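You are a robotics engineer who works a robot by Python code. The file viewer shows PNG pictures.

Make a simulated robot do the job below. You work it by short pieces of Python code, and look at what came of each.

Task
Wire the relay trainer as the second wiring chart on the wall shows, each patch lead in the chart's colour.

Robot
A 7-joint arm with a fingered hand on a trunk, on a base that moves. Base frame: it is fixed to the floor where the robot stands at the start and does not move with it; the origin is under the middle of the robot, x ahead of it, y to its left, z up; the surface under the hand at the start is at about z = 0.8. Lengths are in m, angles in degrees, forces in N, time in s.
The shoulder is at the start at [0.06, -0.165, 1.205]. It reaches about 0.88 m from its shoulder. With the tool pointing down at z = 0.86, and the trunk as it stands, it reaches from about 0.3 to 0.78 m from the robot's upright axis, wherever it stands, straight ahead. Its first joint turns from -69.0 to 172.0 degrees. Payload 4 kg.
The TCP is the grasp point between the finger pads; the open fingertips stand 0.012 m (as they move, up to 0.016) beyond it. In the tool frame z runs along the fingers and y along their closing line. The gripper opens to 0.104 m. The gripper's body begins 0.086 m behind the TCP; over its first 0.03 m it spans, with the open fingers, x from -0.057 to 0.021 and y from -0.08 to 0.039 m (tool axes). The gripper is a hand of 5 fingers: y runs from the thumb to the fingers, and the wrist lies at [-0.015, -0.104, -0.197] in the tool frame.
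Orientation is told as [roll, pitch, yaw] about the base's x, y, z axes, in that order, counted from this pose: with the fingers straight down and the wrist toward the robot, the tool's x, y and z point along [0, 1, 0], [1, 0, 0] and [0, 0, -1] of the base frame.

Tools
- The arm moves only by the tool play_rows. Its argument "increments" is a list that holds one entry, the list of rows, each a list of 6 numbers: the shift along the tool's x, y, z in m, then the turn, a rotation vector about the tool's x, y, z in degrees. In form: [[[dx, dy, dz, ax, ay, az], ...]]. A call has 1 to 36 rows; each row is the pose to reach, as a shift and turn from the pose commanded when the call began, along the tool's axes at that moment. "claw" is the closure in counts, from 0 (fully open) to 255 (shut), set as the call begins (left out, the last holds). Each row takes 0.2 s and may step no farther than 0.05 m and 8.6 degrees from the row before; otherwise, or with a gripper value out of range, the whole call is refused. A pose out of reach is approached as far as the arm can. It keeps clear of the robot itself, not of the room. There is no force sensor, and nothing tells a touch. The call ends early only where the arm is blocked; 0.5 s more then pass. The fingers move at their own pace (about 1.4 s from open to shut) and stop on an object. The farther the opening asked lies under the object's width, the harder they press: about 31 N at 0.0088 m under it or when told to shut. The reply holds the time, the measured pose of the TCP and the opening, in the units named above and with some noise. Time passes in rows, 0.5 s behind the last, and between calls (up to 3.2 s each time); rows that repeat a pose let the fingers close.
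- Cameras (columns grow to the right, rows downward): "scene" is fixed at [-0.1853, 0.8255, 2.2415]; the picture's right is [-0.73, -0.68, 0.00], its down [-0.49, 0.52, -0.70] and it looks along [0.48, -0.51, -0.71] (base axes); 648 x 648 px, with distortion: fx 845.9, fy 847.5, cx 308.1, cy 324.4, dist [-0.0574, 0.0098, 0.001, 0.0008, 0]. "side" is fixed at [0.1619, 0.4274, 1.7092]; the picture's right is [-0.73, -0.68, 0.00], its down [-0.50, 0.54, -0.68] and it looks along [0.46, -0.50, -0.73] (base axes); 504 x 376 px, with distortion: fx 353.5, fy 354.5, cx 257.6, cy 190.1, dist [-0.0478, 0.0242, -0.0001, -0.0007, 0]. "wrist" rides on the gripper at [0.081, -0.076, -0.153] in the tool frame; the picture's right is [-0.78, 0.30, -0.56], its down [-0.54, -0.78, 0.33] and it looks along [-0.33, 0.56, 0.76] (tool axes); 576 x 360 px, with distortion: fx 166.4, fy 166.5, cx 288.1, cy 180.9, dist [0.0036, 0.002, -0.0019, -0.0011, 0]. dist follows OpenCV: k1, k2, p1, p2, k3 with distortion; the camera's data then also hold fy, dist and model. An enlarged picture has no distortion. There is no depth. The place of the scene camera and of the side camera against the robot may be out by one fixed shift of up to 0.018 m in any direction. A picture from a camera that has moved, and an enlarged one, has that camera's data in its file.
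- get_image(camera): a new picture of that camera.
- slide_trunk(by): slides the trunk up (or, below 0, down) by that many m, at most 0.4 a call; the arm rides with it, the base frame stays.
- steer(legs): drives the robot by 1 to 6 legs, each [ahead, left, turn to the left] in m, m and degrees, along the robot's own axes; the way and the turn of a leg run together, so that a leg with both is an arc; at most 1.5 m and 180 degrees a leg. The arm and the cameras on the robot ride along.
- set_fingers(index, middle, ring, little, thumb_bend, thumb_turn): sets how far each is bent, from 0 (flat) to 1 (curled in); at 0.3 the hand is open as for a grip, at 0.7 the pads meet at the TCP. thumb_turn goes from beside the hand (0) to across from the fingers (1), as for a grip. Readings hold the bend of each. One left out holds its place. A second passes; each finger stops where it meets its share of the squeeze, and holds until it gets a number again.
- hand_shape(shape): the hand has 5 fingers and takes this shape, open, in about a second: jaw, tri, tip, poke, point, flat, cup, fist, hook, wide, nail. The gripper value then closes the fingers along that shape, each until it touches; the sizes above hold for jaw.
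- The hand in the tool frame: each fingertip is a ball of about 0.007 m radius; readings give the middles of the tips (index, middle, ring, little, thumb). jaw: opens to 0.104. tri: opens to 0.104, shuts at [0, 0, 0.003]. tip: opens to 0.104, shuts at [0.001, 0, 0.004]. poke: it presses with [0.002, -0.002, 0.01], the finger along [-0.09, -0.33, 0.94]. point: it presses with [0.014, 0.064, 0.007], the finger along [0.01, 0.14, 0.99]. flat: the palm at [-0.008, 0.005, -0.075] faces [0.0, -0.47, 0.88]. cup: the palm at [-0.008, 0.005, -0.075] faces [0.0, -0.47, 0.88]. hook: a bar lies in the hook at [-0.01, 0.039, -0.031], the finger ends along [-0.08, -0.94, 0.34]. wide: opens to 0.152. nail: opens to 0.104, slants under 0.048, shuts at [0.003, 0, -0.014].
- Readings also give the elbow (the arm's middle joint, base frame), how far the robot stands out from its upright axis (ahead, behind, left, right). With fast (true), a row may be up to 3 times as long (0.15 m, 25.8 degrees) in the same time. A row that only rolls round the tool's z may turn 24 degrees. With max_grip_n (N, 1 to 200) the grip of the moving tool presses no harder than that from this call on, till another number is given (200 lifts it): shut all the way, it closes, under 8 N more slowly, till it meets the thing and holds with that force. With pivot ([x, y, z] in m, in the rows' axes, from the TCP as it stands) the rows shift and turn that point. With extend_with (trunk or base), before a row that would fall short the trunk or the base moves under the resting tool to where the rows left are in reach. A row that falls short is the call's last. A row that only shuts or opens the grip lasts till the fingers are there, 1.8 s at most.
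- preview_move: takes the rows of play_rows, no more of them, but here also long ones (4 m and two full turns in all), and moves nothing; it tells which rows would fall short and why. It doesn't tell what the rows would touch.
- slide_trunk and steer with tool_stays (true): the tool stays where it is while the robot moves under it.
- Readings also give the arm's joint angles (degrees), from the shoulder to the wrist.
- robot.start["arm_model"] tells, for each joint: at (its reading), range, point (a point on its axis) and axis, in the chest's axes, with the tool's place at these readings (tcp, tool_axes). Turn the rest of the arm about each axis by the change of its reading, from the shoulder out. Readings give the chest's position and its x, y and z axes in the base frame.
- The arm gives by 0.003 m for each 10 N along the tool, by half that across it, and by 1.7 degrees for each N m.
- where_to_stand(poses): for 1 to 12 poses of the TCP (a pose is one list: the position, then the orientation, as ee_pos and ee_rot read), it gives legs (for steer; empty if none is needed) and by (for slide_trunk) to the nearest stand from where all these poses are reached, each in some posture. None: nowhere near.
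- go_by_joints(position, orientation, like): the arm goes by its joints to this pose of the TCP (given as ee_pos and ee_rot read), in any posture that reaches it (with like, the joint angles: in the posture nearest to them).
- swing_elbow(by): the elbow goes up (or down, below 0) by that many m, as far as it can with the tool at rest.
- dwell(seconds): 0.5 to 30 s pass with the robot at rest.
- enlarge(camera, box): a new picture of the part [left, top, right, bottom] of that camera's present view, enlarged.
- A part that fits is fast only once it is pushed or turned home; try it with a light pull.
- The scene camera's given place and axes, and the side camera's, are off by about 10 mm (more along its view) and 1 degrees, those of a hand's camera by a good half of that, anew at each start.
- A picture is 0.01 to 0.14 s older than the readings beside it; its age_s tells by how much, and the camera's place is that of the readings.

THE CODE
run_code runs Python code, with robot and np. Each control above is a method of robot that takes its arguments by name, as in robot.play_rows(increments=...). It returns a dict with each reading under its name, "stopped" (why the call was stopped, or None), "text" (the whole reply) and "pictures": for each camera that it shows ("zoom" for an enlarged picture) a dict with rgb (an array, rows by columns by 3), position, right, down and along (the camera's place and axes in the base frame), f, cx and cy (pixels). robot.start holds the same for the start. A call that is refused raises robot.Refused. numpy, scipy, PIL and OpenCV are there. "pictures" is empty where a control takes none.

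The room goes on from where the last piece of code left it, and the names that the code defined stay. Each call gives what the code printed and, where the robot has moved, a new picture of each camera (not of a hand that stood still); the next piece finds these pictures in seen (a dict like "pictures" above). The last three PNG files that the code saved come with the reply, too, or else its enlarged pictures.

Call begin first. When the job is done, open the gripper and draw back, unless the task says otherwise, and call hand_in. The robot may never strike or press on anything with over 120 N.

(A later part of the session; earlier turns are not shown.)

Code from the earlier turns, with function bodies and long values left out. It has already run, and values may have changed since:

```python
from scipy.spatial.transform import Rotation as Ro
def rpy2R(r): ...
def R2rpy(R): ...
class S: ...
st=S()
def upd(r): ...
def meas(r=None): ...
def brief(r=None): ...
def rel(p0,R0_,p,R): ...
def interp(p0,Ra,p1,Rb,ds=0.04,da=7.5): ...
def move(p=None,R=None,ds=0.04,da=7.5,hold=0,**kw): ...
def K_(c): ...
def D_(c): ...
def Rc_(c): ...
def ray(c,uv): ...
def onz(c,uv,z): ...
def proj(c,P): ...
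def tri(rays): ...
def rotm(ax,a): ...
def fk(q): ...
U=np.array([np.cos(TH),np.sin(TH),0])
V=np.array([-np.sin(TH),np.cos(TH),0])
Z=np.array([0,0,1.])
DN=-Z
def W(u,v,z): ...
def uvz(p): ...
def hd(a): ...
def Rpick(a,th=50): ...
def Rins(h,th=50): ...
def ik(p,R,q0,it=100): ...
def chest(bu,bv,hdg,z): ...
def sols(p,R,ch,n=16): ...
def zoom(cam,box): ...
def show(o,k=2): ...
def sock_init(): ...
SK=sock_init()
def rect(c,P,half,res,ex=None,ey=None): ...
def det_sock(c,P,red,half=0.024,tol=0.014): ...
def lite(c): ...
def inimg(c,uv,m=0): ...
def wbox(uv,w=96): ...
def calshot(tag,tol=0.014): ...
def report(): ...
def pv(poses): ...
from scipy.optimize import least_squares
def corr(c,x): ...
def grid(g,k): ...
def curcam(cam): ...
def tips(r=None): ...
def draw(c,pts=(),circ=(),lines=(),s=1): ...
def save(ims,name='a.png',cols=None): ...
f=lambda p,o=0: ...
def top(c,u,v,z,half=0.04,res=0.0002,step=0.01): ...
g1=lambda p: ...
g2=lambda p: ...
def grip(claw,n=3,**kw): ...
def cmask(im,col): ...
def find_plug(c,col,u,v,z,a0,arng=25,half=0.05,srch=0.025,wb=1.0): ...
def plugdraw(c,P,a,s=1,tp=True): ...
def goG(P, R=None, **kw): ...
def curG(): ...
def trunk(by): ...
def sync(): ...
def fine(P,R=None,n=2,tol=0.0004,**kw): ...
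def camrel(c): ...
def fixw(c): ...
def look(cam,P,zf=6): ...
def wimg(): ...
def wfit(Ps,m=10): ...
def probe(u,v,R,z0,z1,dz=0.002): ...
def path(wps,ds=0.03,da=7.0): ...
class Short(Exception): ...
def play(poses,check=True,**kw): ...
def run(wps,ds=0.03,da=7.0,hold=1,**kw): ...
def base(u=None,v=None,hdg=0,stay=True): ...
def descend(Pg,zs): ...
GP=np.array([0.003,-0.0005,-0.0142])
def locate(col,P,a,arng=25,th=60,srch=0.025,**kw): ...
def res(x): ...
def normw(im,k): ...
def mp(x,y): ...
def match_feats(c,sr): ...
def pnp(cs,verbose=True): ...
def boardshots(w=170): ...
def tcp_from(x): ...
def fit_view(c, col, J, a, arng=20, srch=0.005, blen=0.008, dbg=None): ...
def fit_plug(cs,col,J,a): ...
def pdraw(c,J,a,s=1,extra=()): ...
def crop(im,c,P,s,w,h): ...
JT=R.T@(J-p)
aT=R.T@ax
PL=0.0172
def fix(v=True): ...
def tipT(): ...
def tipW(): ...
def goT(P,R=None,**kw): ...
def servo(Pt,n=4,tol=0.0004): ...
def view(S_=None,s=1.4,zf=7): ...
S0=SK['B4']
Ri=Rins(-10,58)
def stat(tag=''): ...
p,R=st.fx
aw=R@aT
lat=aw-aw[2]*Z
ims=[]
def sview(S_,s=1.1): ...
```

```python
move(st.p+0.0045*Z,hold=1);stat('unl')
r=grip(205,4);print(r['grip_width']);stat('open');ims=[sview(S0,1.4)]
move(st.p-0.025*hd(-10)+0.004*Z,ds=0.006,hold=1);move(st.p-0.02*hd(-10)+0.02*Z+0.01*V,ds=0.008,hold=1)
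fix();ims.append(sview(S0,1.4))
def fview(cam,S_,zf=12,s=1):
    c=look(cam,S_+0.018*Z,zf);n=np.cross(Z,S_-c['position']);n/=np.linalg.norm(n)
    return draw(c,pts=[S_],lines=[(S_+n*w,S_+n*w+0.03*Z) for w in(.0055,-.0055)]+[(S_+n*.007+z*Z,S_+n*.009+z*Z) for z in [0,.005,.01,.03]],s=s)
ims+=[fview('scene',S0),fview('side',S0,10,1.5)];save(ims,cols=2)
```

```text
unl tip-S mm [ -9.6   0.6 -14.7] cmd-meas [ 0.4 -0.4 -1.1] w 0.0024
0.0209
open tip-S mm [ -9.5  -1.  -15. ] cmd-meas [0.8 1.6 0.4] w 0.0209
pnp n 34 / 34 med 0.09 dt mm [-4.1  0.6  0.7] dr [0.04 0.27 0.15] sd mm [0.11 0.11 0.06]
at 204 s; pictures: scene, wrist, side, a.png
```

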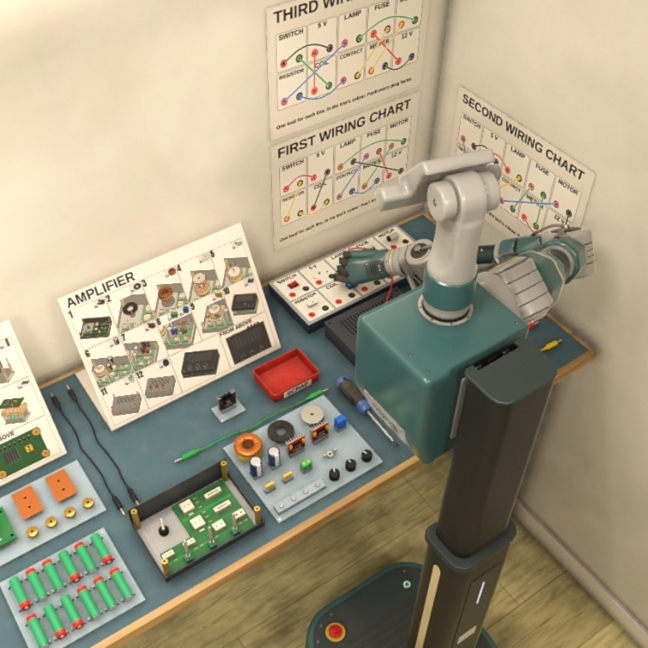

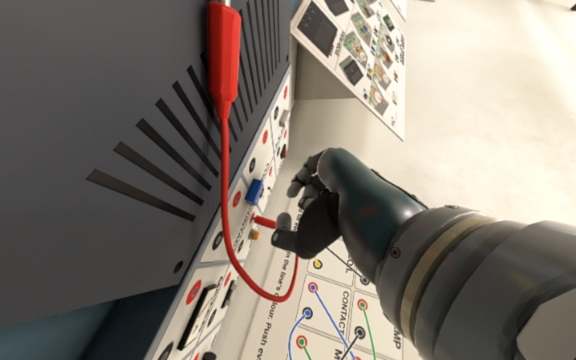

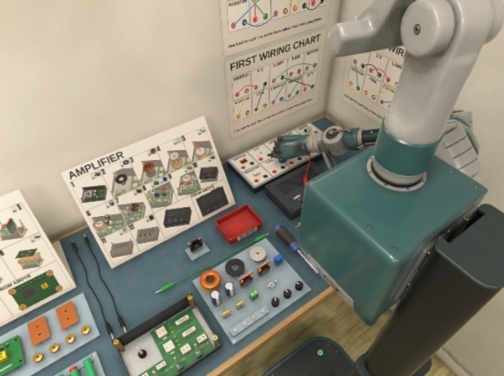

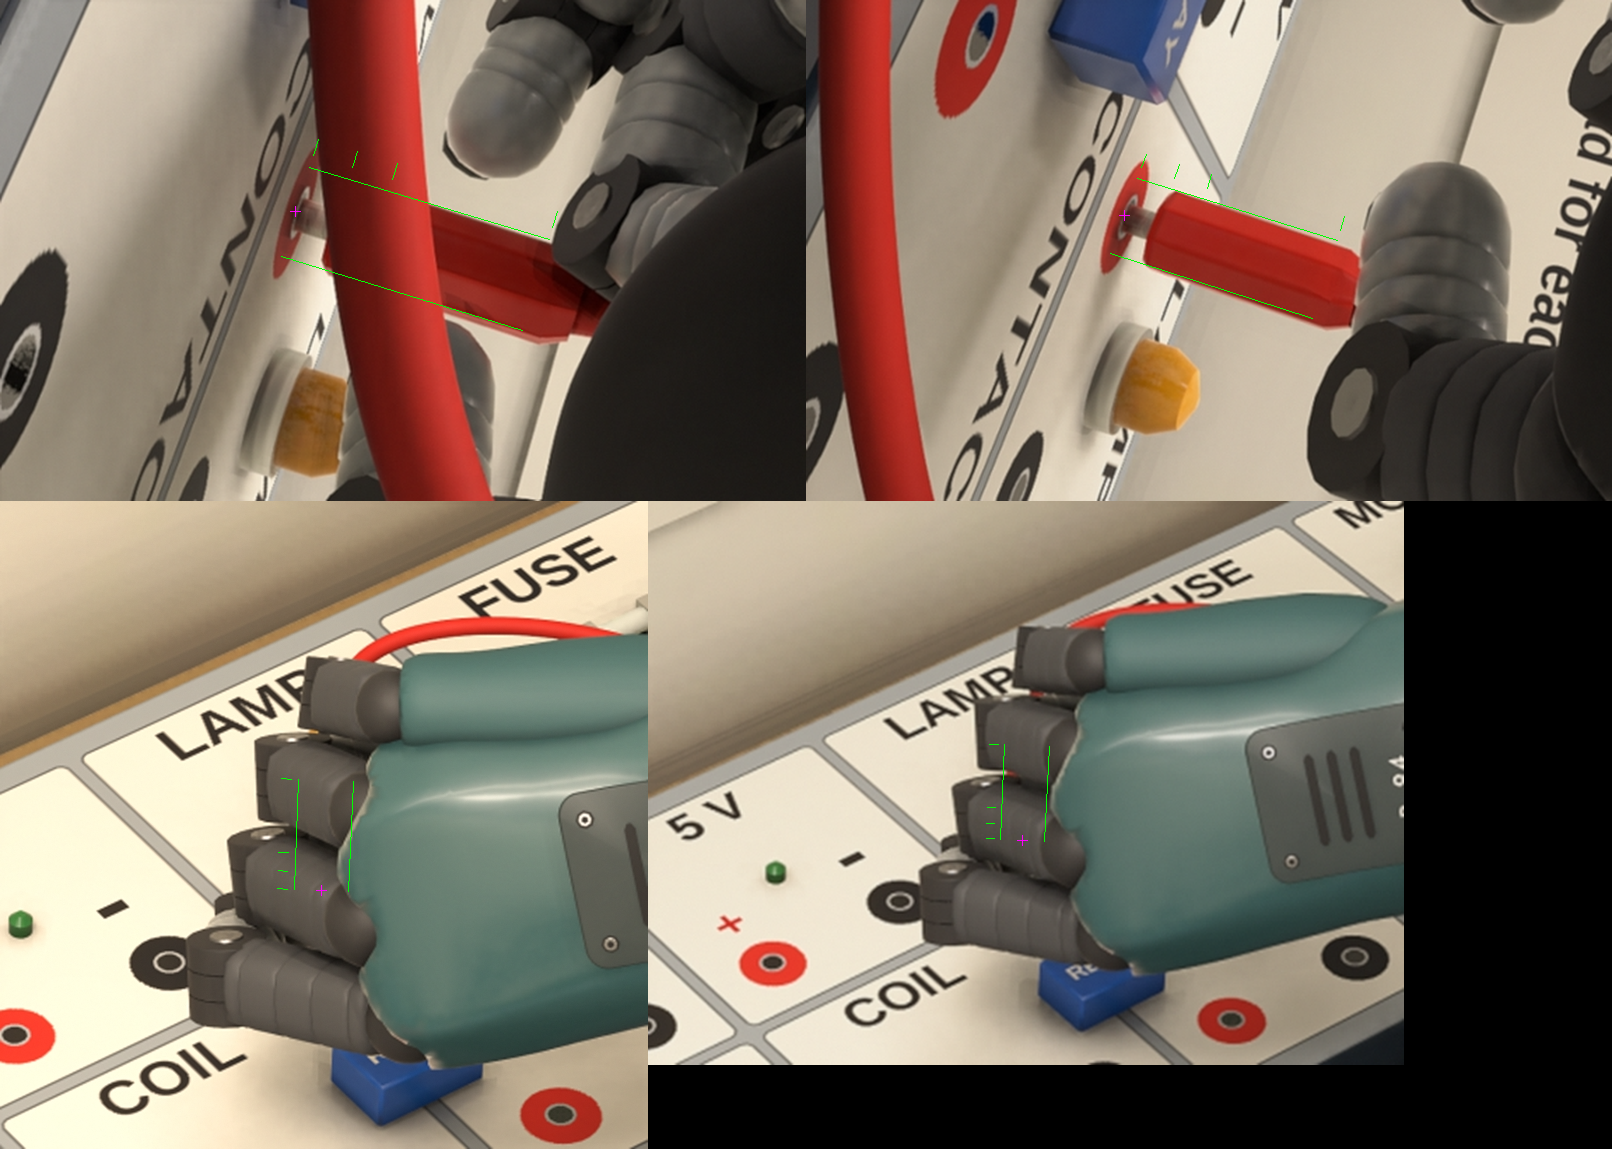

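```python
def fixG(): p,R=st.fx;return p+R@GP
def servoG(Pt,n=3,tol=0.0005):
    for i in range(n):
        fix(False);e=Pt-fixG();print(' G err mm',(uvz(e)*1000).round(1))
        if np.linalg.norm(e)<tol*1.5 or i==n-1: break
        move(st.p+e,hold=2,ds=0.006)
Rr=Rins(5,55);Gt=S0+0.023*Z+0.001*hd(5)
run([(Gt-0.025*hd(5)+0.006*Z,Rr)],ds=0.01);fix(False);off=curG()-fixG()
run([(Gt+off,Rr)],ds=0.006);servoG(Gt)
ims=[sview(S0,1.1)]
r=grip(255,5,max_grip_n=200);print(r['grip_width'],r['fingertips'][0],r['fingertips'][4]);fix(False);ims.append(sview(S0,1.1))
for i in range(3):
    r=move(st.p-0.003*Z,ds=0.002,hold=1);fix(False);print('G-S',(uvz(fixG()-S0)*1000).round(1),'cmd-meas',(uvz(st.p-meas()[0])*1000).round(1),r['grip_width']);ims.append(sview(S0,1.1))
r=move(st.p+0.007*Z,hold=1);fix(False);ims.append(sview(S0,1.1))
save(ims,cols=3)
```

```text
G err mm [-1.5 -0.5 -0.3]
 G err mm [-0.3 -0.1  0.1]
0.0024 [0.0035, 0.0074, -0.0131] [0.003, -0.0123, -0.0156]
G-S [ 0.7  0.2 22.4] cmd-meas [-0.7  0.9 -3.3] 0.0024
G-S [ 0.6  0.3 21.9] cmd-meas [-1.4  1.5 -4.9] 0.0026
G-S [ 0.8  0.2 21.1] cmd-meas [-1.8  0.3 -7.3] 0.0027
at 213 s; pictures: scene, wrist, side, a.png
```

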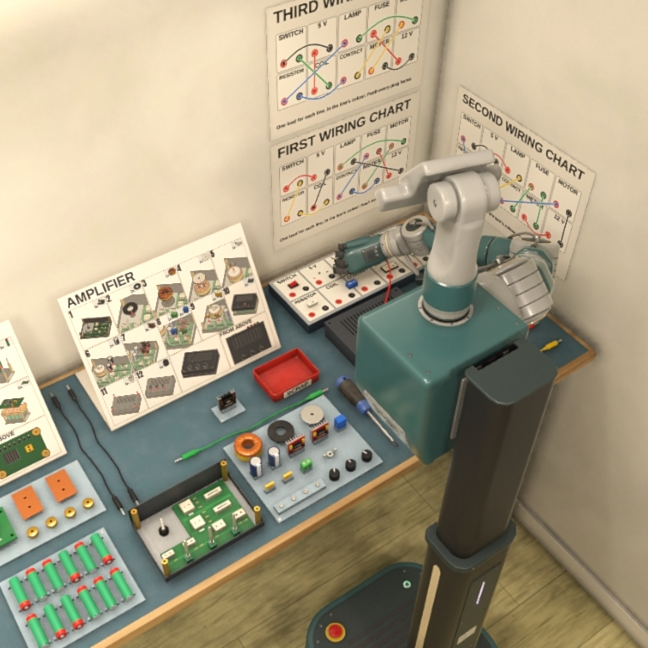

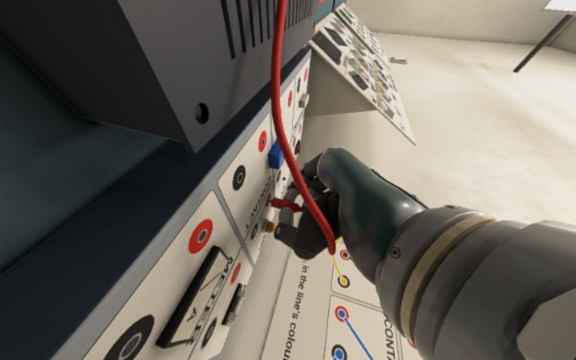

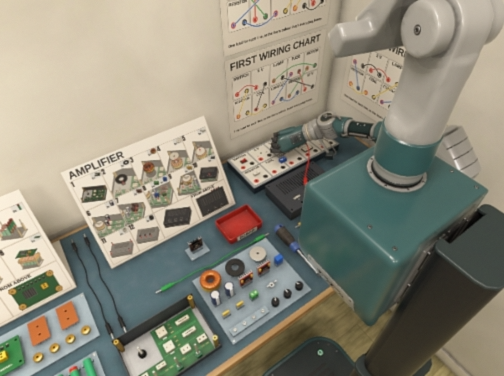

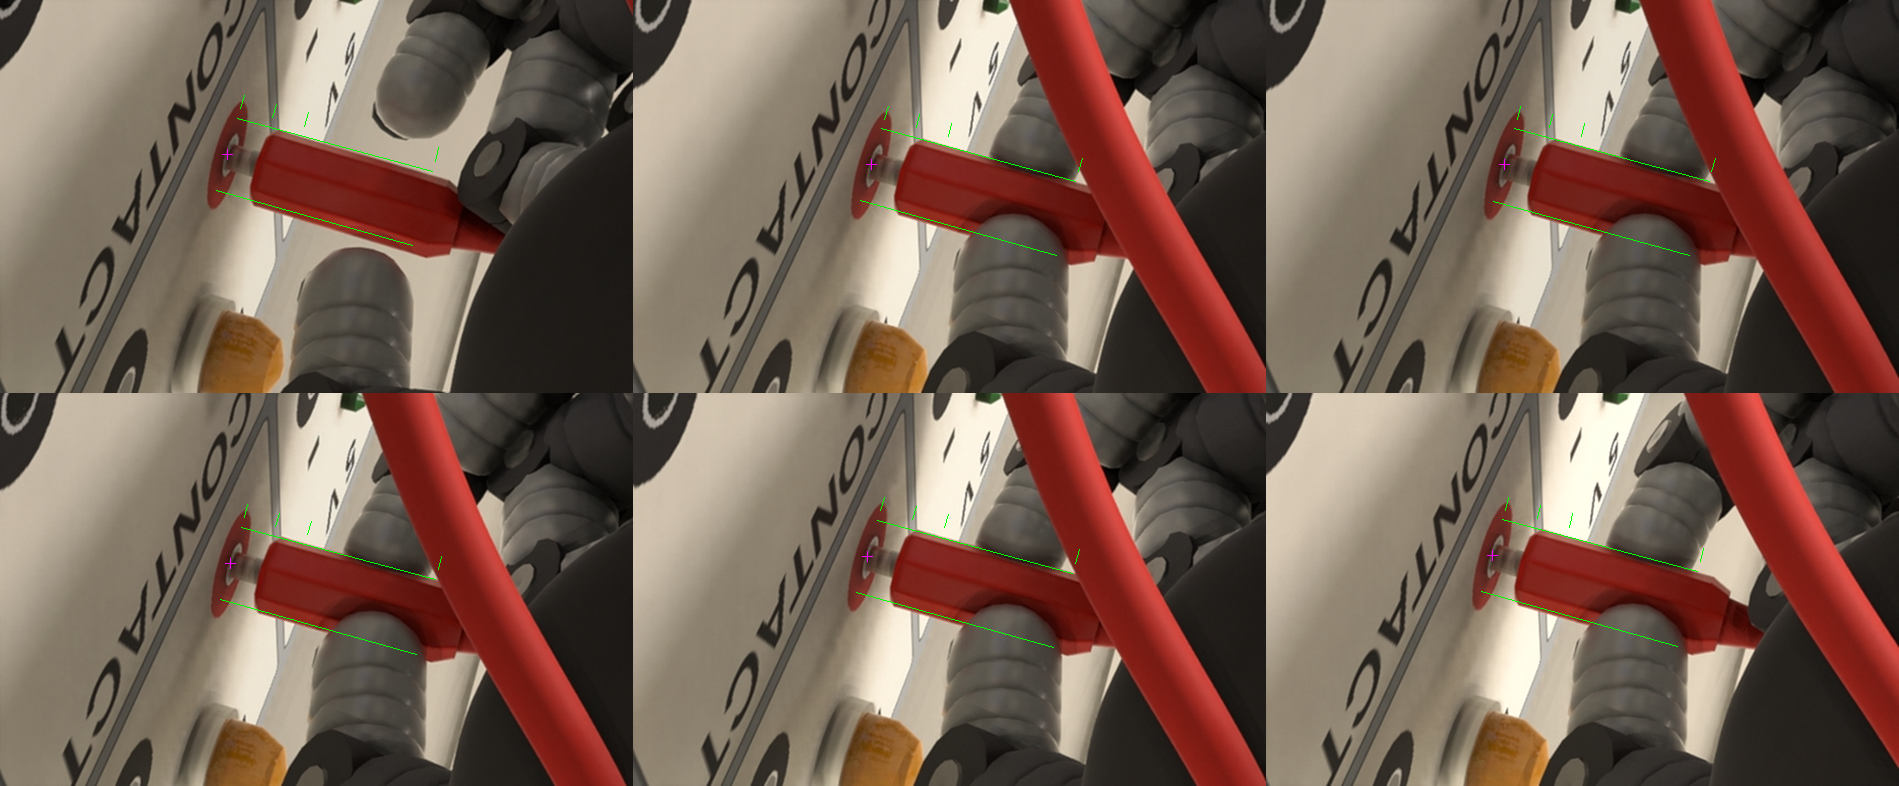

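```python
def gap(S_,col,c=None):
    c=c or corr(look('wrist',S_+0.016*Z,7),st.x);n=np.cross(Z,S_-c['position']);n/=np.linalg.norm(n)
    im,Gd=rect(c,S_+0.015*Z,(0.02,0.012),0.0001,Z,n);m=cmask(im,col);t=(Gd[:,0]-S_)@n;z=(Gd[0]-S_)@Z
    pr=m[(np.abs(t)>0.003)&(np.abs(t)<0.0045)].mean(0)
    i=np.argmin(np.abs(z-0.014))
    while i>0 and pr[i]>0.3:i-=1
    return z[i],im
ims=[]
def pst(tag):
    fix(False);g,im=gap(S0,'red');print(tag,'gap',round(g*1000,1),'G-S',(uvz(fixG()-S0)*1000).round(1),'cmd-meas',(uvz(st.p-meas()[0])*1000).round(1),st.last['grip_width']);ims.append(im)
pst('0')
for i in range(6):
    move(st.p+0.0015*Z,hold=1);pst('up%d'%i)
save(ims,cols=4)
```

```text
0 gap 4.6 G-S [ 1.   0.2 22. ] cmd-meas [-1.2  0.9  0. ] 0.0027
up0 gap 4.6 G-S [ 1.   0.3 22.3] cmd-meas [-1.2  0.8  1.2] 0.0026
up1 gap 4.6 G-S [ 1.   0.4 22.6] cmd-meas [-0.3  1.1  2.5] 0.0026
up2 gap 4.8 G-S [ 0.3  0.3 23.3] cmd-meas [-0.8 -0.5  1.9] 0.0019
up3 gap 8.3 G-S [ 0.7  0.9 26.7] cmd-meas [-0.6  0.2  1.2] 0.0018
up4 gap 9.2 G-S [ 0.9  0.6 27.5] cmd-meas [-1.  -0.5  0.3] 0.0018
up5 gap 12.3 G-S [-0.2  0.7 30.3] cmd-meas [0.2 0.4 0.1] 0.0018
at 218 s; pictures: scene, wrist, side, a.png
```

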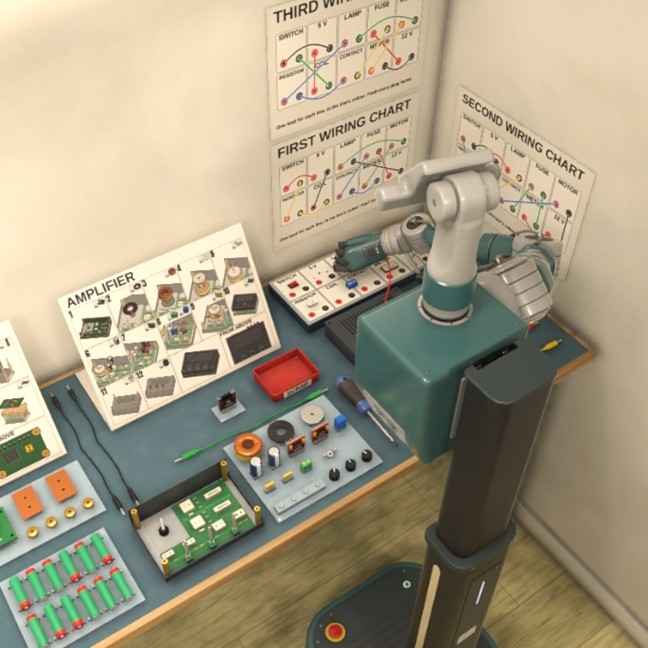

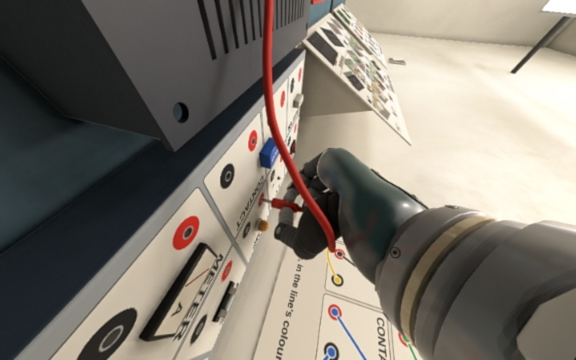

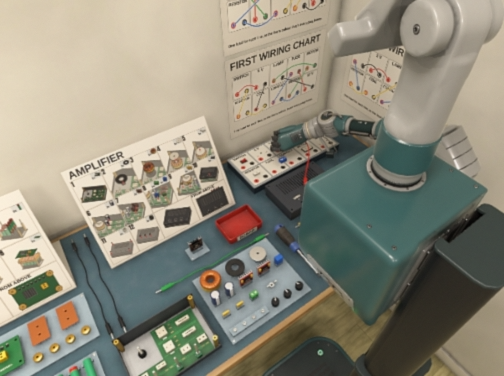

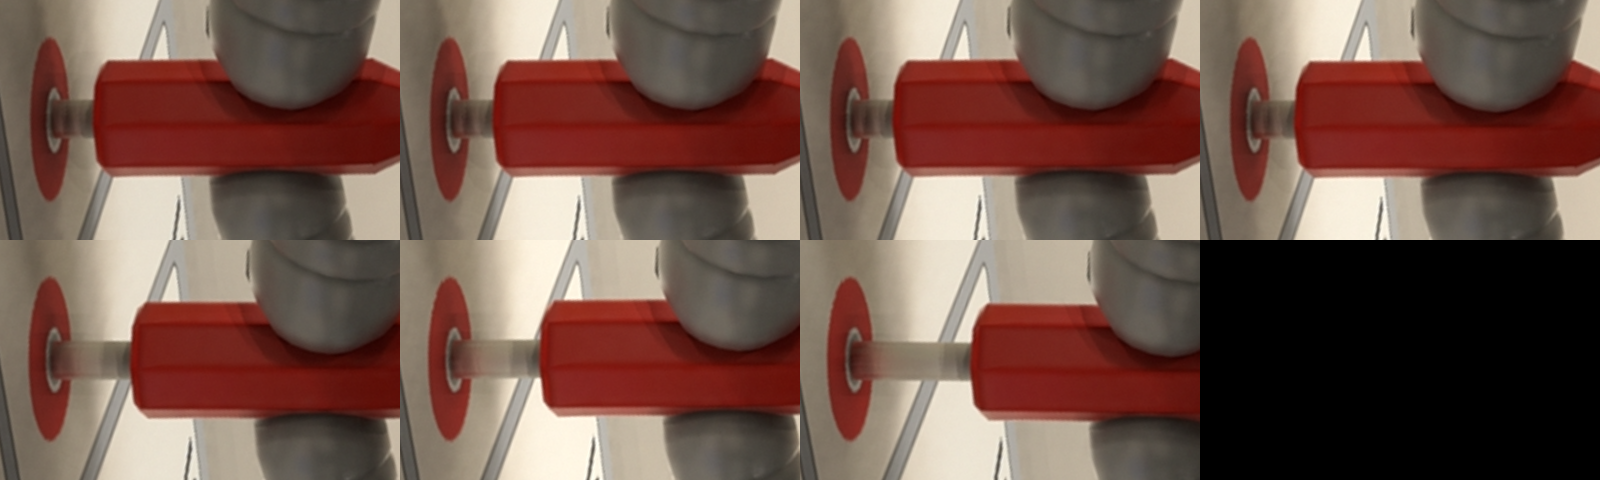

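```python
ims=[]
for i in range(12):
    move(st.p-0.0015*Z,hold=1);pst('dn%d'%i)
for dv in [0.001,-0.002,0.001]:
    move(st.p+dv*V,hold=1);pst('wv')
for du in [0.001,-0.002,0.001]:
    move(st.p+du*U,hold=1);pst('wu')
move(st.p+0.0085*Z,hold=1);pst('rel')
save(ims[::2]+ims[-1:],cols=4)
```

```text
dn0 gap 11.2 G-S [-0.3  0.8 29. ] cmd-meas [0.6 0.2 0.4] 0.0018
dn1 gap 10.8 G-S [-0.2  0.3 28.4] cmd-meas [-0.   0.2 -1.9] 0.0019
dn2 gap 8.8 G-S [ 0.   0.3 26.4] cmd-meas [-1.   0.4 -0.4] 0.0019
dn3 gap 6.7 G-S [-0.8  0.3 24.5] cmd-meas [0.5 0.5 0.6] 0.0019
dn4 gap 6.2 G-S [-0.4  0.5 23.8] cmd-meas [ 0.2  0.5 -0.5] 0.0021
dn5 gap 5.3 G-S [-0.6  0.8 22.6] cmd-meas [ 0.4  0.7 -0.3] 0.0021
dn6 gap 5.3 G-S [-0.1  0.8 22.3] cmd-meas [ 0.   0.7 -1.6] 0.0023
dn7 gap 4.6 G-S [-0.4  0.8 21.5] cmd-meas [-0.4  0.3 -4.1] 0.0023
dn8 gap 4.5 G-S [-0.4  0.9 21.3] cmd-meas [-0.2  0.3 -5.4] 0.0023
dn9 gap 4.1 G-S [-0.4  0.9 20.7] cmd-meas [ 0.4 -0.7 -6.3] 0.0023
dn10 gap 3.7 G-S [-0.1  0.7 19.8] cmd-meas [-0.2  0.4 -6.4] 0.0023
dn11 gap -1.5 G-S [-0.3  0.8 16.6] cmd-meas [ 0.3  0.7 -4.8] 0.0023
wv gap -1.5 G-S [ 0.1  0.8 16.1] cmd-meas [ 0.3  1.6 -4.9] 0.0025
wv gap -1.5 G-S [ 0.1  0.7 16.1] cmd-meas [ 0.3 -0.3 -4.9] 0.0025
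wv gap -1.5 G-S [ 0.   0.7 16. ] cmd-meas [ 0.4  0.7 -4.8] 0.0025
wu gap -1.5 G-S [ 0.4  0.7 15.9] cmd-meas [ 0.8  0.7 -4.7] 0.0026
wu gap -1.5 G-S [ 0.3  0.7 15.9] cmd-meas [-1.   0.7 -4.7] 0.0027
wu gap -1.5 G-S [ 0.2  0.7 16. ] cmd-meas [ 0.1  0.7 -4.7] 0.0027
rel gap -1.7 G-S [ 0.1  0.4 17.8] cmd-meas [-0.3  1.1  3.6] 0.0018
at 228 s; pictures: scene, wrist, side, a.png
```

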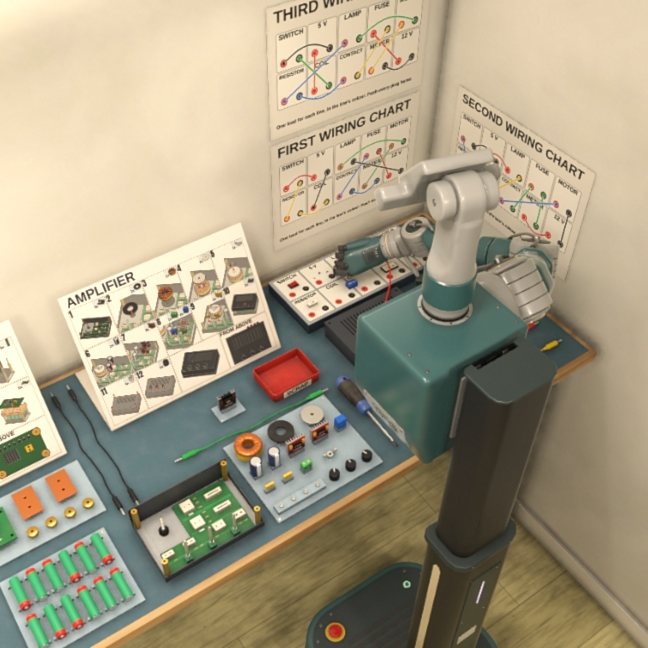

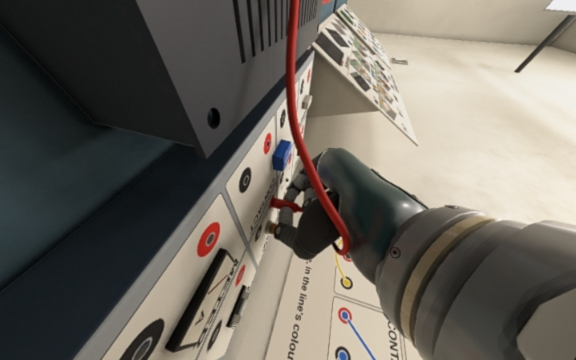

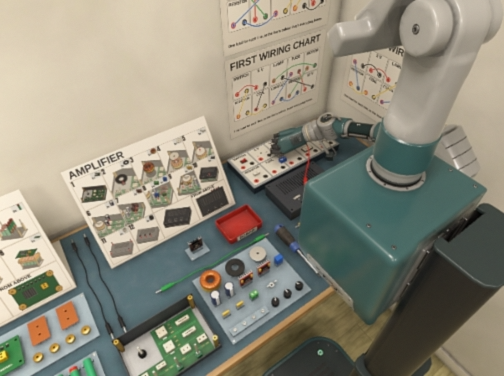

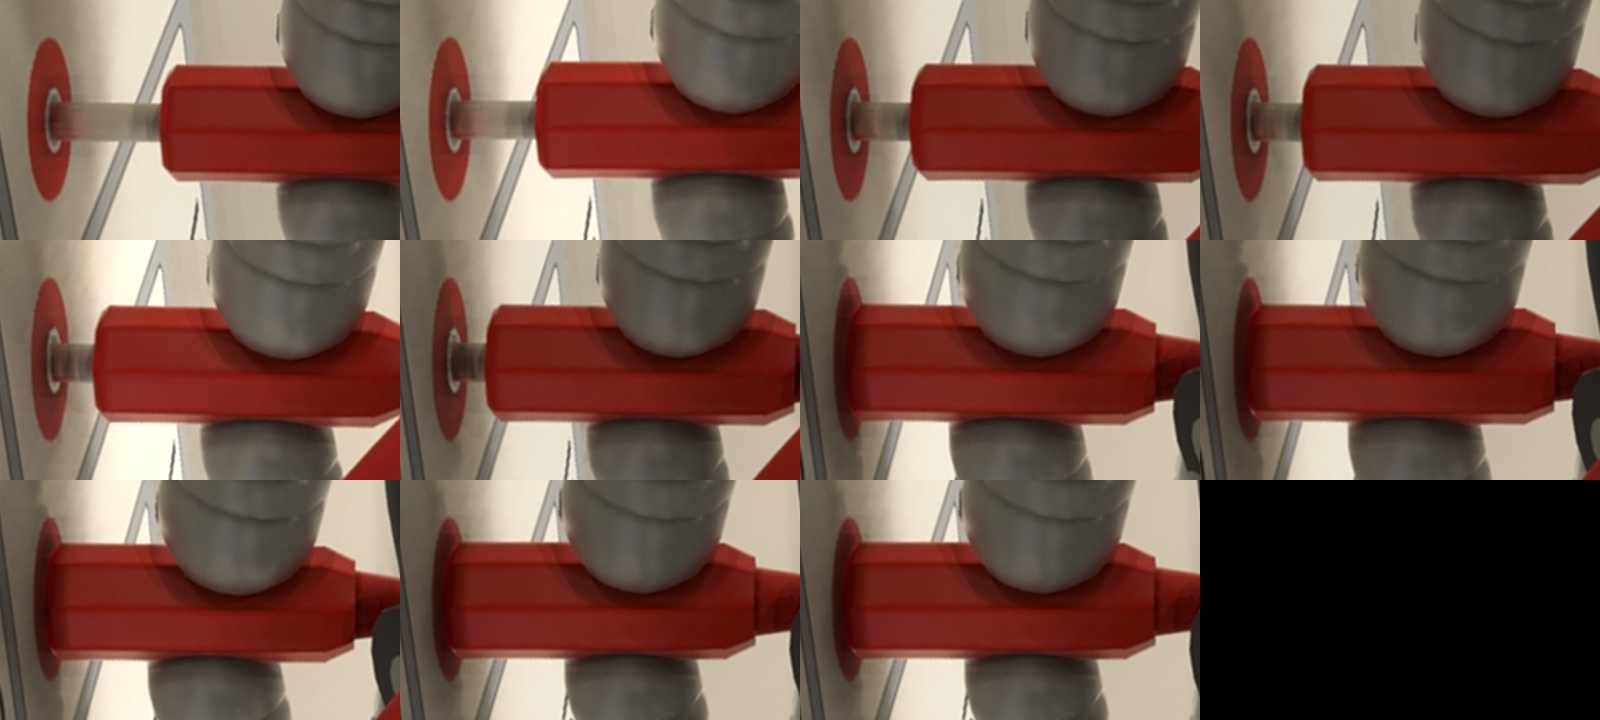

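```python
move(st.p-0.004*Z,hold=1);r=grip(205,4);h=5
g=curG()
run([(g-0.025*hd(h)+0.008*Z,None),(g-0.04*hd(h)+0.05*hd(h+90)+0.02*Z,None),(g-0.05*hd(h)+0.07*hd(h+90)+0.07*Z,Rins(h,35))],ds=0.012)
run([(W(0.72,-0.14,0.95),Rpick(150,70))],da=6);report()
c=wimg()
save([top(c,0.72,-0.15,0.844,(0.15,0.15),0.0005,0.02),fview('scene',S0,6)])
```

```text
uvz [ 0.7188 -0.1401  0.9343] cam [ 0.6608 -0.1932  1.1062] wrist [ 0.7377 -0.2703  1.1147] elbow [ 0.4454 -0.3588  1.2189] q [73.6, 60.2, -92.9, 81.4, -52.6, 58.2, 130.0] w 0.0211
at 237 s; pictures: scene, wrist, side, a.png
```

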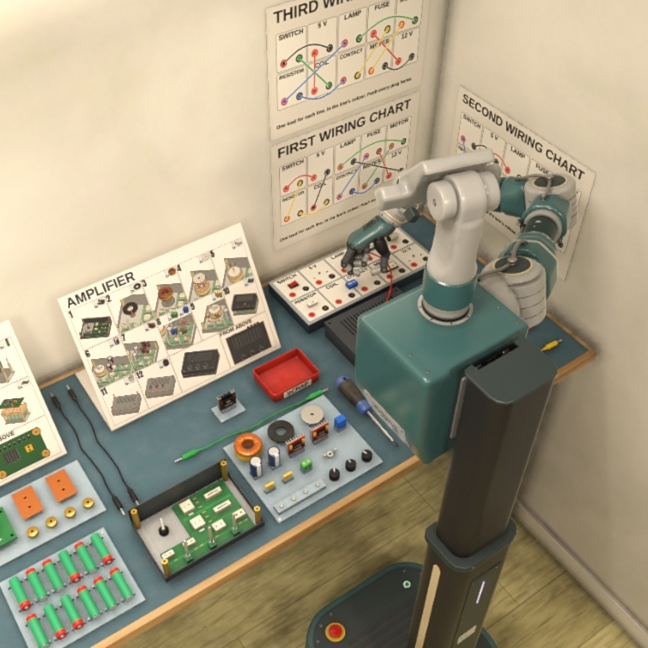

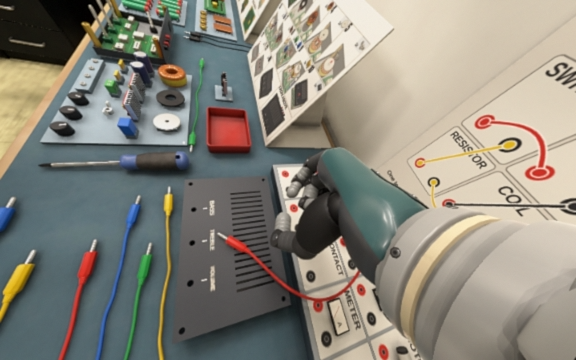

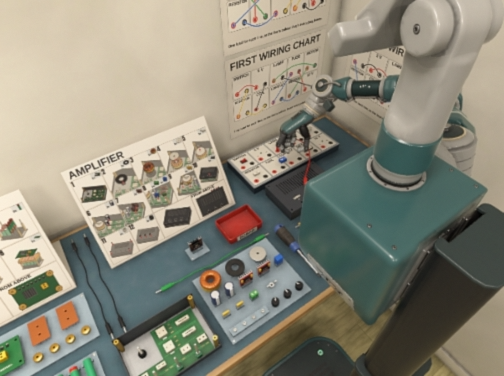

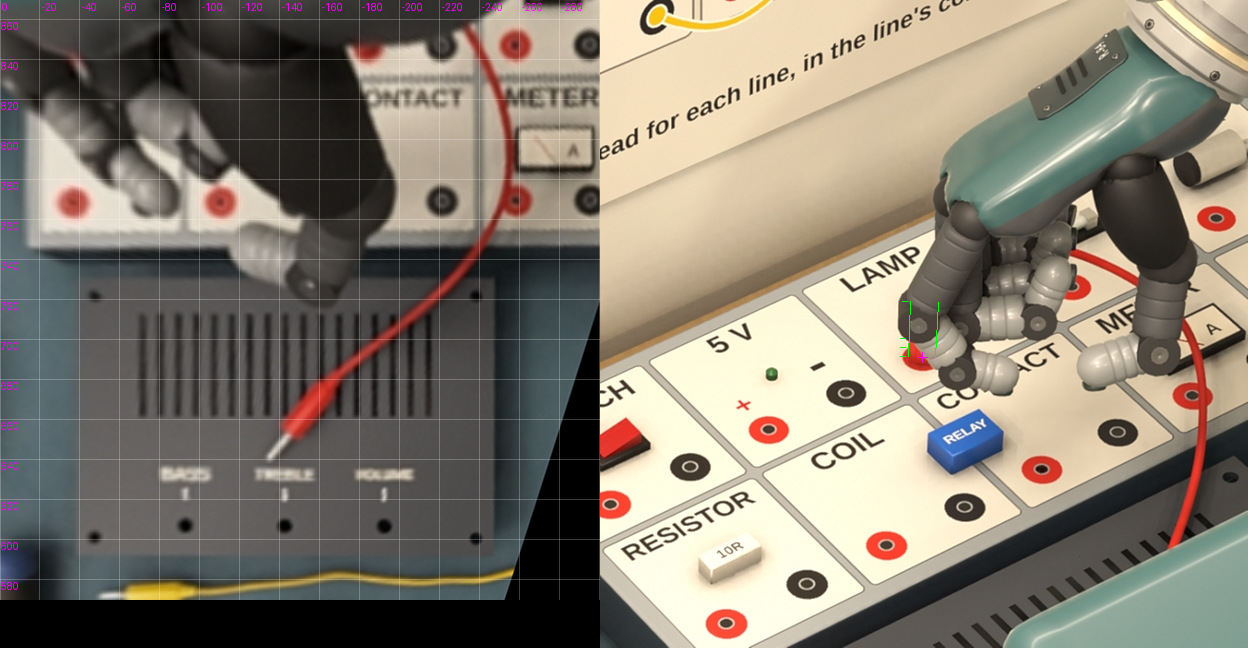

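```python
ZA=0.840
def pick(col,P,a,th=58,back=0.003,arng=25,srch=0.025,qmin=0.6,press=0.001,op=200,loc=True,F=9,**kw):
    global JT,aT
    if st.last['shape']!='nail': upd(robot.hand_shape(shape='nail'))
    grip(op,2,max_grip_n=200)
    ims=[]
    if loc:
        P,a,q,c=locate(col,P,a,arng,th,srch,**kw);ims.append(plugdraw(c,P,a))
        if q<qmin: save(ims);raise Exception('poor detection')
    Rp=Rpick(a,th);Pg=P-back*hd(a)
    run([(Pg+0.025*Z,Rp)]);fine(Pg+0.011*Z,Rp,n=1)
    if loc:
        c=look('wrist',P,6);P2,a2,q2=find_plug(c,col,*uvz(P),a,6,srch=0.006,**kw);e=P2-back*hd(a)-curG();print('relook',uvz(P2-P),a2,round(q2,2))
        if q2<0.5*q: e=Pg-curG()
    else: e=Pg-curG()
    move(st.p+e+0.006*Z,ds=0.004);move(st.p-(0.006-press)*Z,ds=0.0025,hold=1)
    print('down: tips over axis',(uvz(tips())[[0,4],2]-P[2])*1000)
    ims.append(draw(look('wrist',P,7)))
    r=grip(255,8,max_grip_n=5);w0=r['grip_width']
    r=move(st.p+0.018*Z,ds=0.006,hold=1);w1=r['grip_width']
    r=grip(255,1,max_grip_n=F);print('widths',w0,w1,r['grip_width'])
    aT=np.array([np.sin(np.radians(th+4)),0,np.cos(np.radians(th+4))]);JT=GP+(0.015+back)*aT+0.003*np.array([-aT[2],0,aT[0]])
    p,R=meas();ims.append(pdraw(look('wrist',p+R@JT,7),p+R@JT,R@aT));st.ims=ims;st.col=col
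    return r['grip_width']>0.002
def show(cams=('scene','side')):
    global JT,aT
    p,R=fix();J0=p+R@JT;a0=R@aT
    cs=[corr(look('wrist',J0,7),st.x)]+[look(cm,J0,12 if cm=='scene' else 10) for cm in cams]
    J,ax=fit_plug(cs,st.col,J0,a0);JT=R.T@(J-p);aT=R.T@ax;st.cs=cs
    d=JT-GP;print('JT',JT,'theta',np.degrees(np.arctan2(aT[0],aT[2])).round(1),'yaw',np.degrees(np.arcsin(aT[1])).round(1),'lever',round(d@aT*1000,1),'off',((d-(d@aT)*aT)*1000).round(1),'w',st.last['grip_width'])
    return [crop(pdraw(c,J,ax,s),c,J,s,380,358) for c,s in zip(cs,[1.2]+[1.5 if cm=='scene' else 2.5 for cm in cams])]
ok=pick('red',W(0.665,-0.153,ZA+0.005),140)
ims=st.ims
if ok:
    run([(W(0.70,-0.14,0.89),None),(W(0.77,-0.12,0.905),Rins(0,15))],da=6,hold=2);ims+=show()
save(ims,cols=3)
```

```text
plug [ 0.6656 -0.1516  0.845 ] 140.0 0.87
relook [ 0.0001 -0.0011  0.    ] 142.0 0.93
down: tips over axis [4.2032 4.1514]
widths 0.0073 0.0062 0.0058
pnp n 36 / 36 med 0.15 dt mm [-1.9  2.1  0.1] dr [ 0.18  0.34 -0.  ] sd mm [0.31 0.24 0.13]
fit q [1.58, 1.46, 1.47] res mm [0.02 0.19 0.2 ] ang res [ 0.  -0.7  0.7]
JT [ 0.0171 -0.0003 -0.0011] theta 58.7 yaw -0.6 lever 18.8 off [-2.   0.4  3.3] w 0.0058
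at 249 s; pictures: scene, wrist, side, a.png
```

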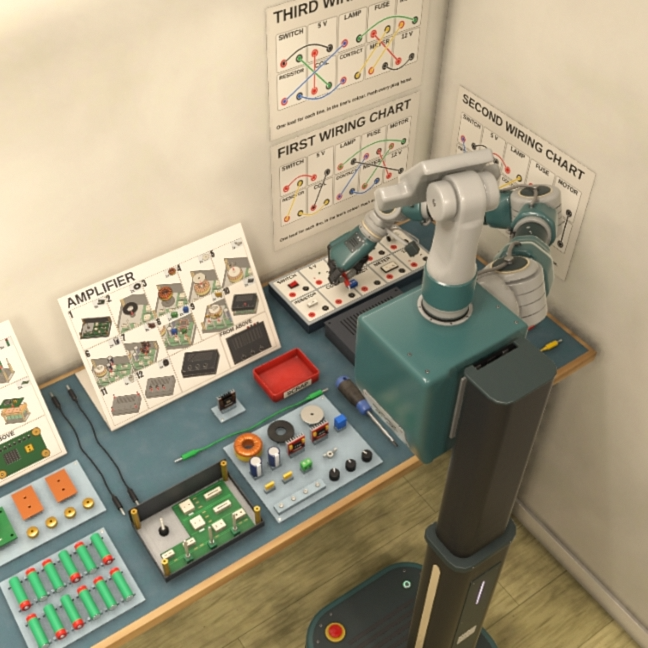

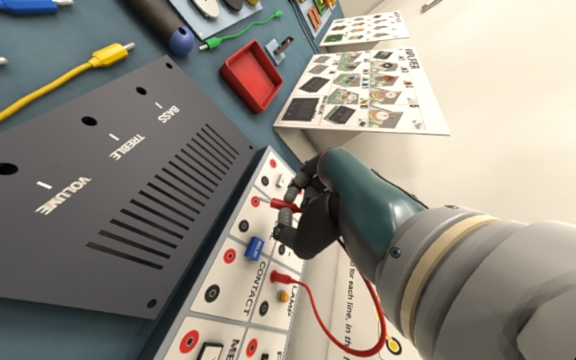

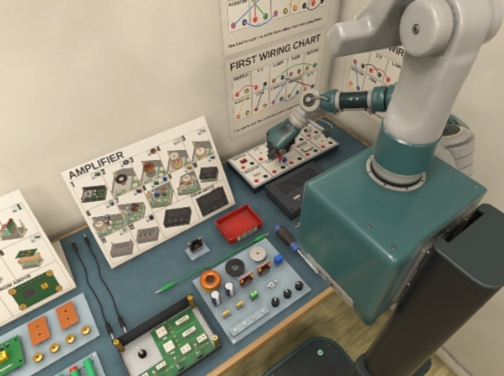

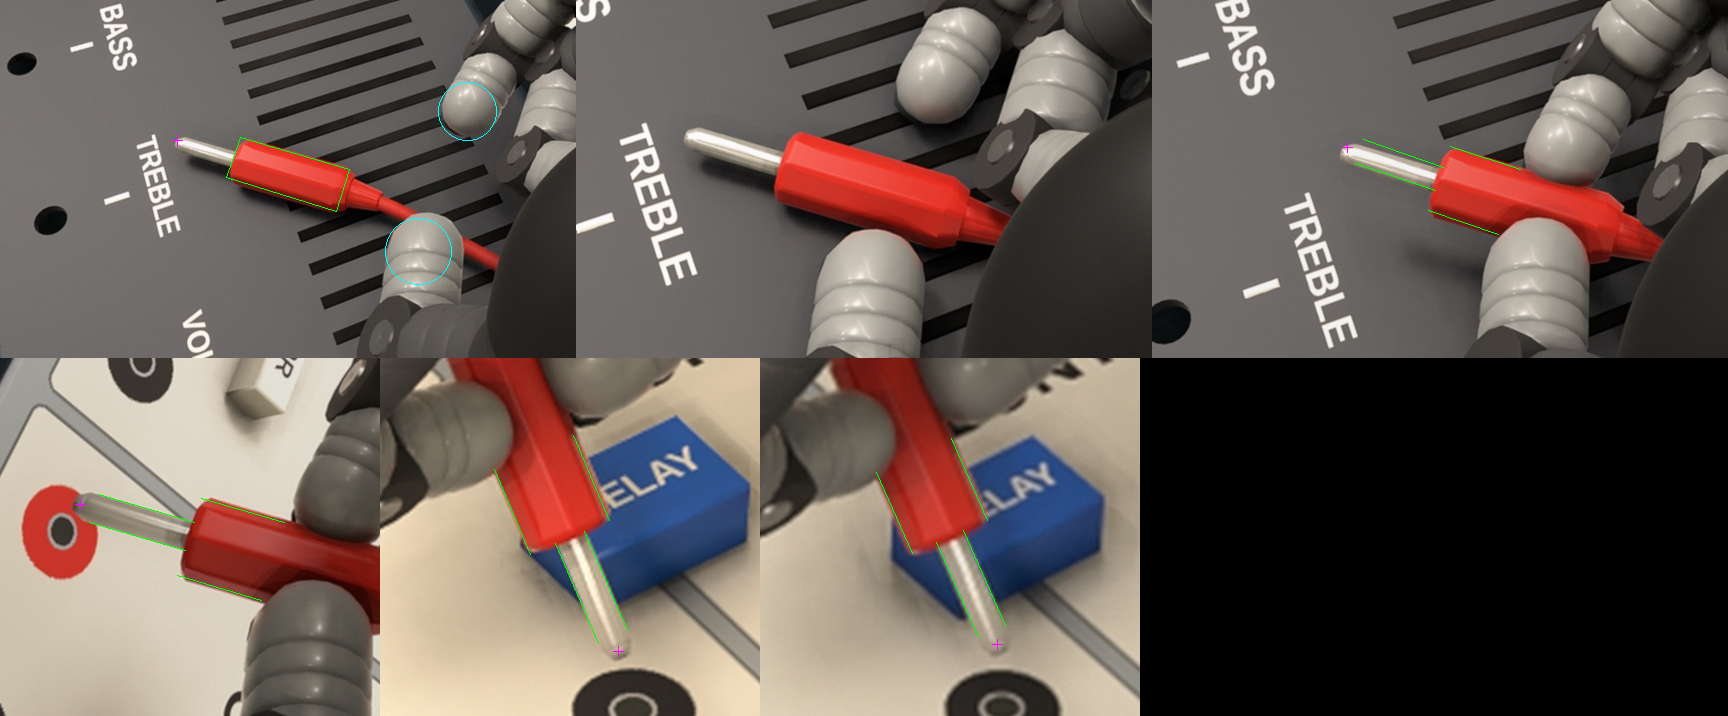

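```python
def Rfor(h,thmax=60):
    th=np.degrees(np.arctan2(aT[0],aT[2]));R=Rins(h,th);v=R@aT;ax=np.cross(v,DN)
    R=Ro.from_rotvec(ax).as_matrix()@R
    if th>thmax: R=R@Ro.from_euler('y',th-thmax,degrees=True).as_matrix().T
    return R
_R=Rfor(-10,50);print('check',uvz(_R@aT),np.degrees(np.arccos(-_R[2,2])))
def hover(key,h,via=0.025,thmax=60):
    global S0,H0
    S0=SK[key];H0=h;Ri=Rfor(h,thmax)
    goT(S0+via*Z-0.012*hd(h),Ri,da=6);goT(S0+0.008*Z,ds=0.008);report()
    servo(S0+0.003*Z)
    return view(S0,1.5)
```

```text
check [ 0.1497 -0.0265 -0.9884] 67.48781669920592
at 249 s; pictures: none, as the robot has not moved
```

```python
def Rfor(h,thmax=60):
    th=np.degrees(np.arctan2(aT[0],aT[2]));R=Rins(h,th);v=R@aT;ax=np.cross(v,DN)
    R=Ro.from_rotvec(ax).as_matrix()@R
    if th>thmax: R=R@Ro.from_euler('y',th-thmax,degrees=True).as_matrix()
    return R
_R=Rfor(-10,50);print('check',uvz(_R@aT),np.degrees(np.arccos(-_R[2,2])))
im=hover('B2',-10);save([im,draw(look('scene',S0+0.03*Z,4))])
```

```text
check [-0.1497  0.0263 -0.9884] 50.00290896666753
uvz [ 0.8646 -0.108   0.8721] cam [ 0.6814 -0.1536  0.8813] wrist [ 0.6885 -0.1847  0.9858] elbow [ 0.423  -0.3287  1.1062] q [40.9, 50.5, -68.0, 84.2, -129.0, 4.0, 121.3] w 0.005
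pnp n 26 / 27 med 0.18 dt mm [-3.2  0.2 -0.1] dr [0.05 0.21 0.02] sd mm [0.09 0.08 0.05]
 servo err mm [-0.9  1.1 -2.5] tcp corr [ 0.  -0.7 -2.3]
 servo err mm [-0.4 -0.4  0.4] tcp corr [ 0.4 -1.3 -1.4]
 servo err mm [-0.3 -0.   0.5] tcp corr [ 1.1 -0.5 -2.2]
at 255 s; pictures: scene, wrist, side, a.png
```

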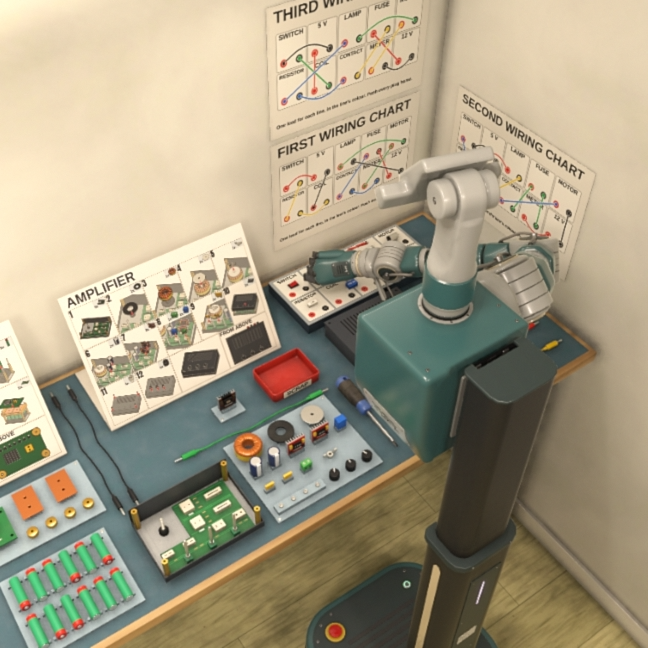

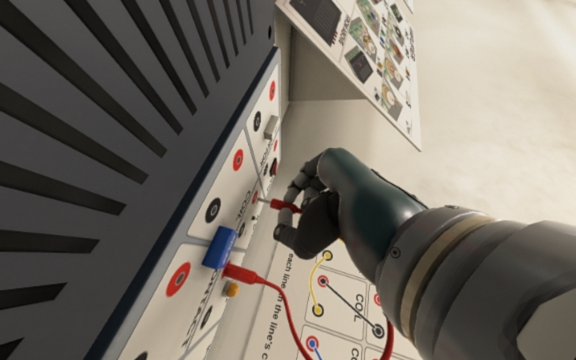

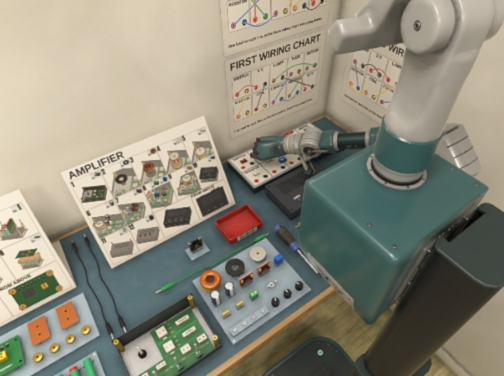

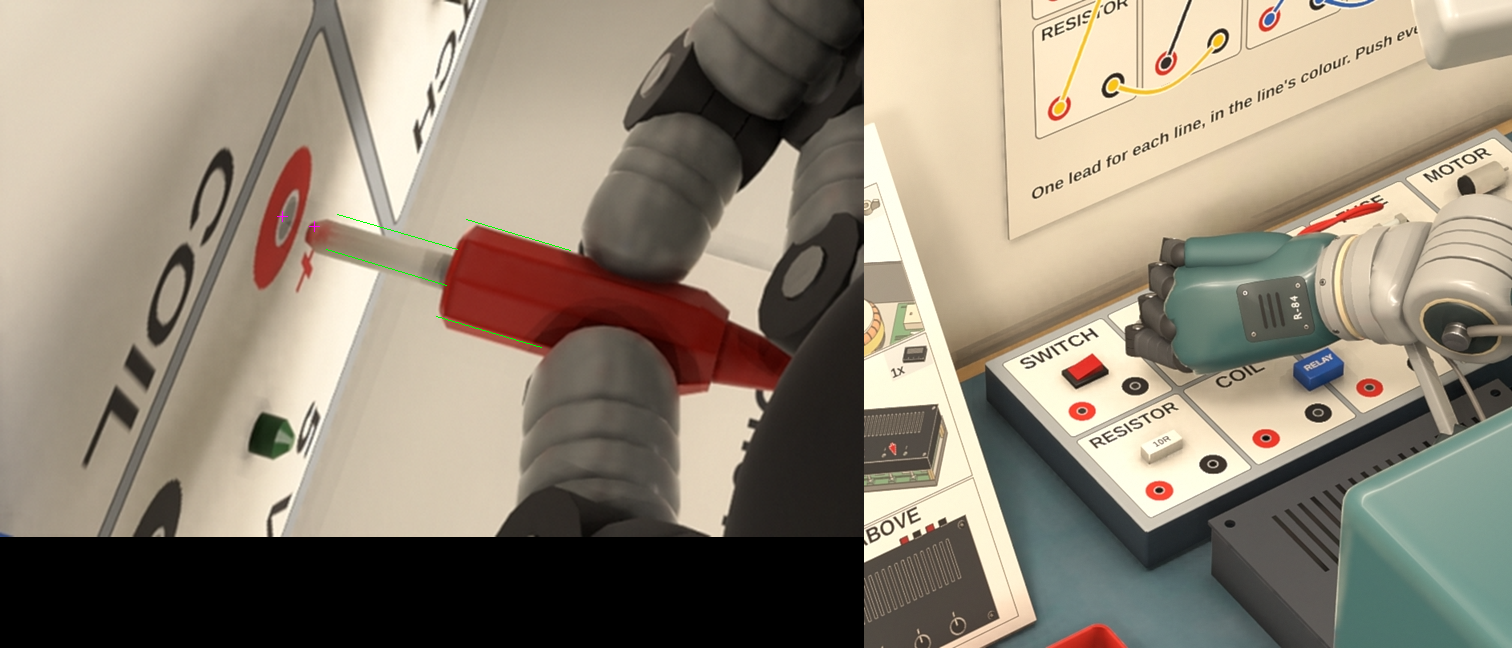

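```python
def track(apply=True):
    global JT,aT
    p,R=st.fx;J0=p+R@JT;c=corr(look('wrist',J0,7),st.x);f=fit_view(c,st.col,J0,R@aT,arng=10,srch=0.004)
    o=R.T@(f['J'][0]-p);n=R.T@f['n'];dM=R.T@f['M'][1];lev=(JT-GP)@aT;C=JT-lev*aT;nn=np.cross(aT,[0,1,0])
    def model(x):
        a=Ro.from_rotvec(np.radians(x[0])*np.array([0,1,0])+np.radians(x[1])*nn).apply(aT)
        return C+np.array([0,x[2],0])+nn*x[3]+a*(lev+x[4]),a
    def res(x):
        J,a=model(x);ax=np.cross(n,dM)
        return np.r_[(J-0.004*a-o)@n/0.00012,(J+0.014*a-o)@n/0.00012,(J+0.006*a-o)@ax/0.0003,x/np.array([5,1,0.0003,0.0005,0.001])]
    s=least_squares(res,np.zeros(5),x_scale=[1,1,.001,.001,.001]);print('track q',round(float(f['q']),2),'pitch,yaw',s.x[:2].round(1),'ty,tn,slip mm',(s.x[2:]*1000).round(1))
    if apply and f['q']>1.0: JT,aT=model(s.x)
    return f['q']
def enter(depth=0.009):
    p,R=st.fx;aw=R@aT;lat=aw-aw[2]*Z;L=(tipT()-GP)@aT;hz=(tipW()-S0)[2];ims=[]
    move(st.p-hz*Z+0.003*aw,ds=0.003,hold=1)
    move(st.p+(L-0.003)*lat-0.002*Z,ds=0.003,hold=1)
    move(st.p-(depth-0.005)*Z,ds=0.003,hold=1);fix(False)
    g,im=gap(S0,st.col);print('entered: gap',round(g*1000,1),'G-S',(uvz(fixG()-S0)*1000).round(1),'cmd-meas',(uvz(st.p-meas()[0])*1000).round(1),st.last['grip_width'])
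    return g
track();servo(S0+0.003*Z);ims=[view(S0,1.2)]
g=enter();ims.append(sview(S0,1.2));save(ims)
```

```text
track q 1.54 pitch,yaw [-1.7 -0.1] ty,tn,slip mm [-0.2  0.3 -0.2]
pnp n 31 / 31 med 0.12 dt mm [-3.1  0.5  0.9] dr [ 0.07  0.24 -0.01] sd mm [0.09 0.07 0.05]
 servo err mm [-1.6  0.5  0.3] tcp corr [ 1.1 -0.5 -2.2]
 servo err mm [-0.4  0.2 -0.5] tcp corr [ 0.1  0.2 -2.3]
 servo err mm [ 0.1 -0.9  0.6] tcp corr [ 0.9 -0.6 -2.9]
 servo err mm [ 1.1  0.5 -0.5] tcp corr [ 1.2 -0.4 -2.2]
entered: gap 11.1 G-S [-4.8 -0.  27.8] cmd-meas [-0.4 -0.8  0. ] 0.0051
at 259 s; pictures: scene, wrist, side, a.png
```

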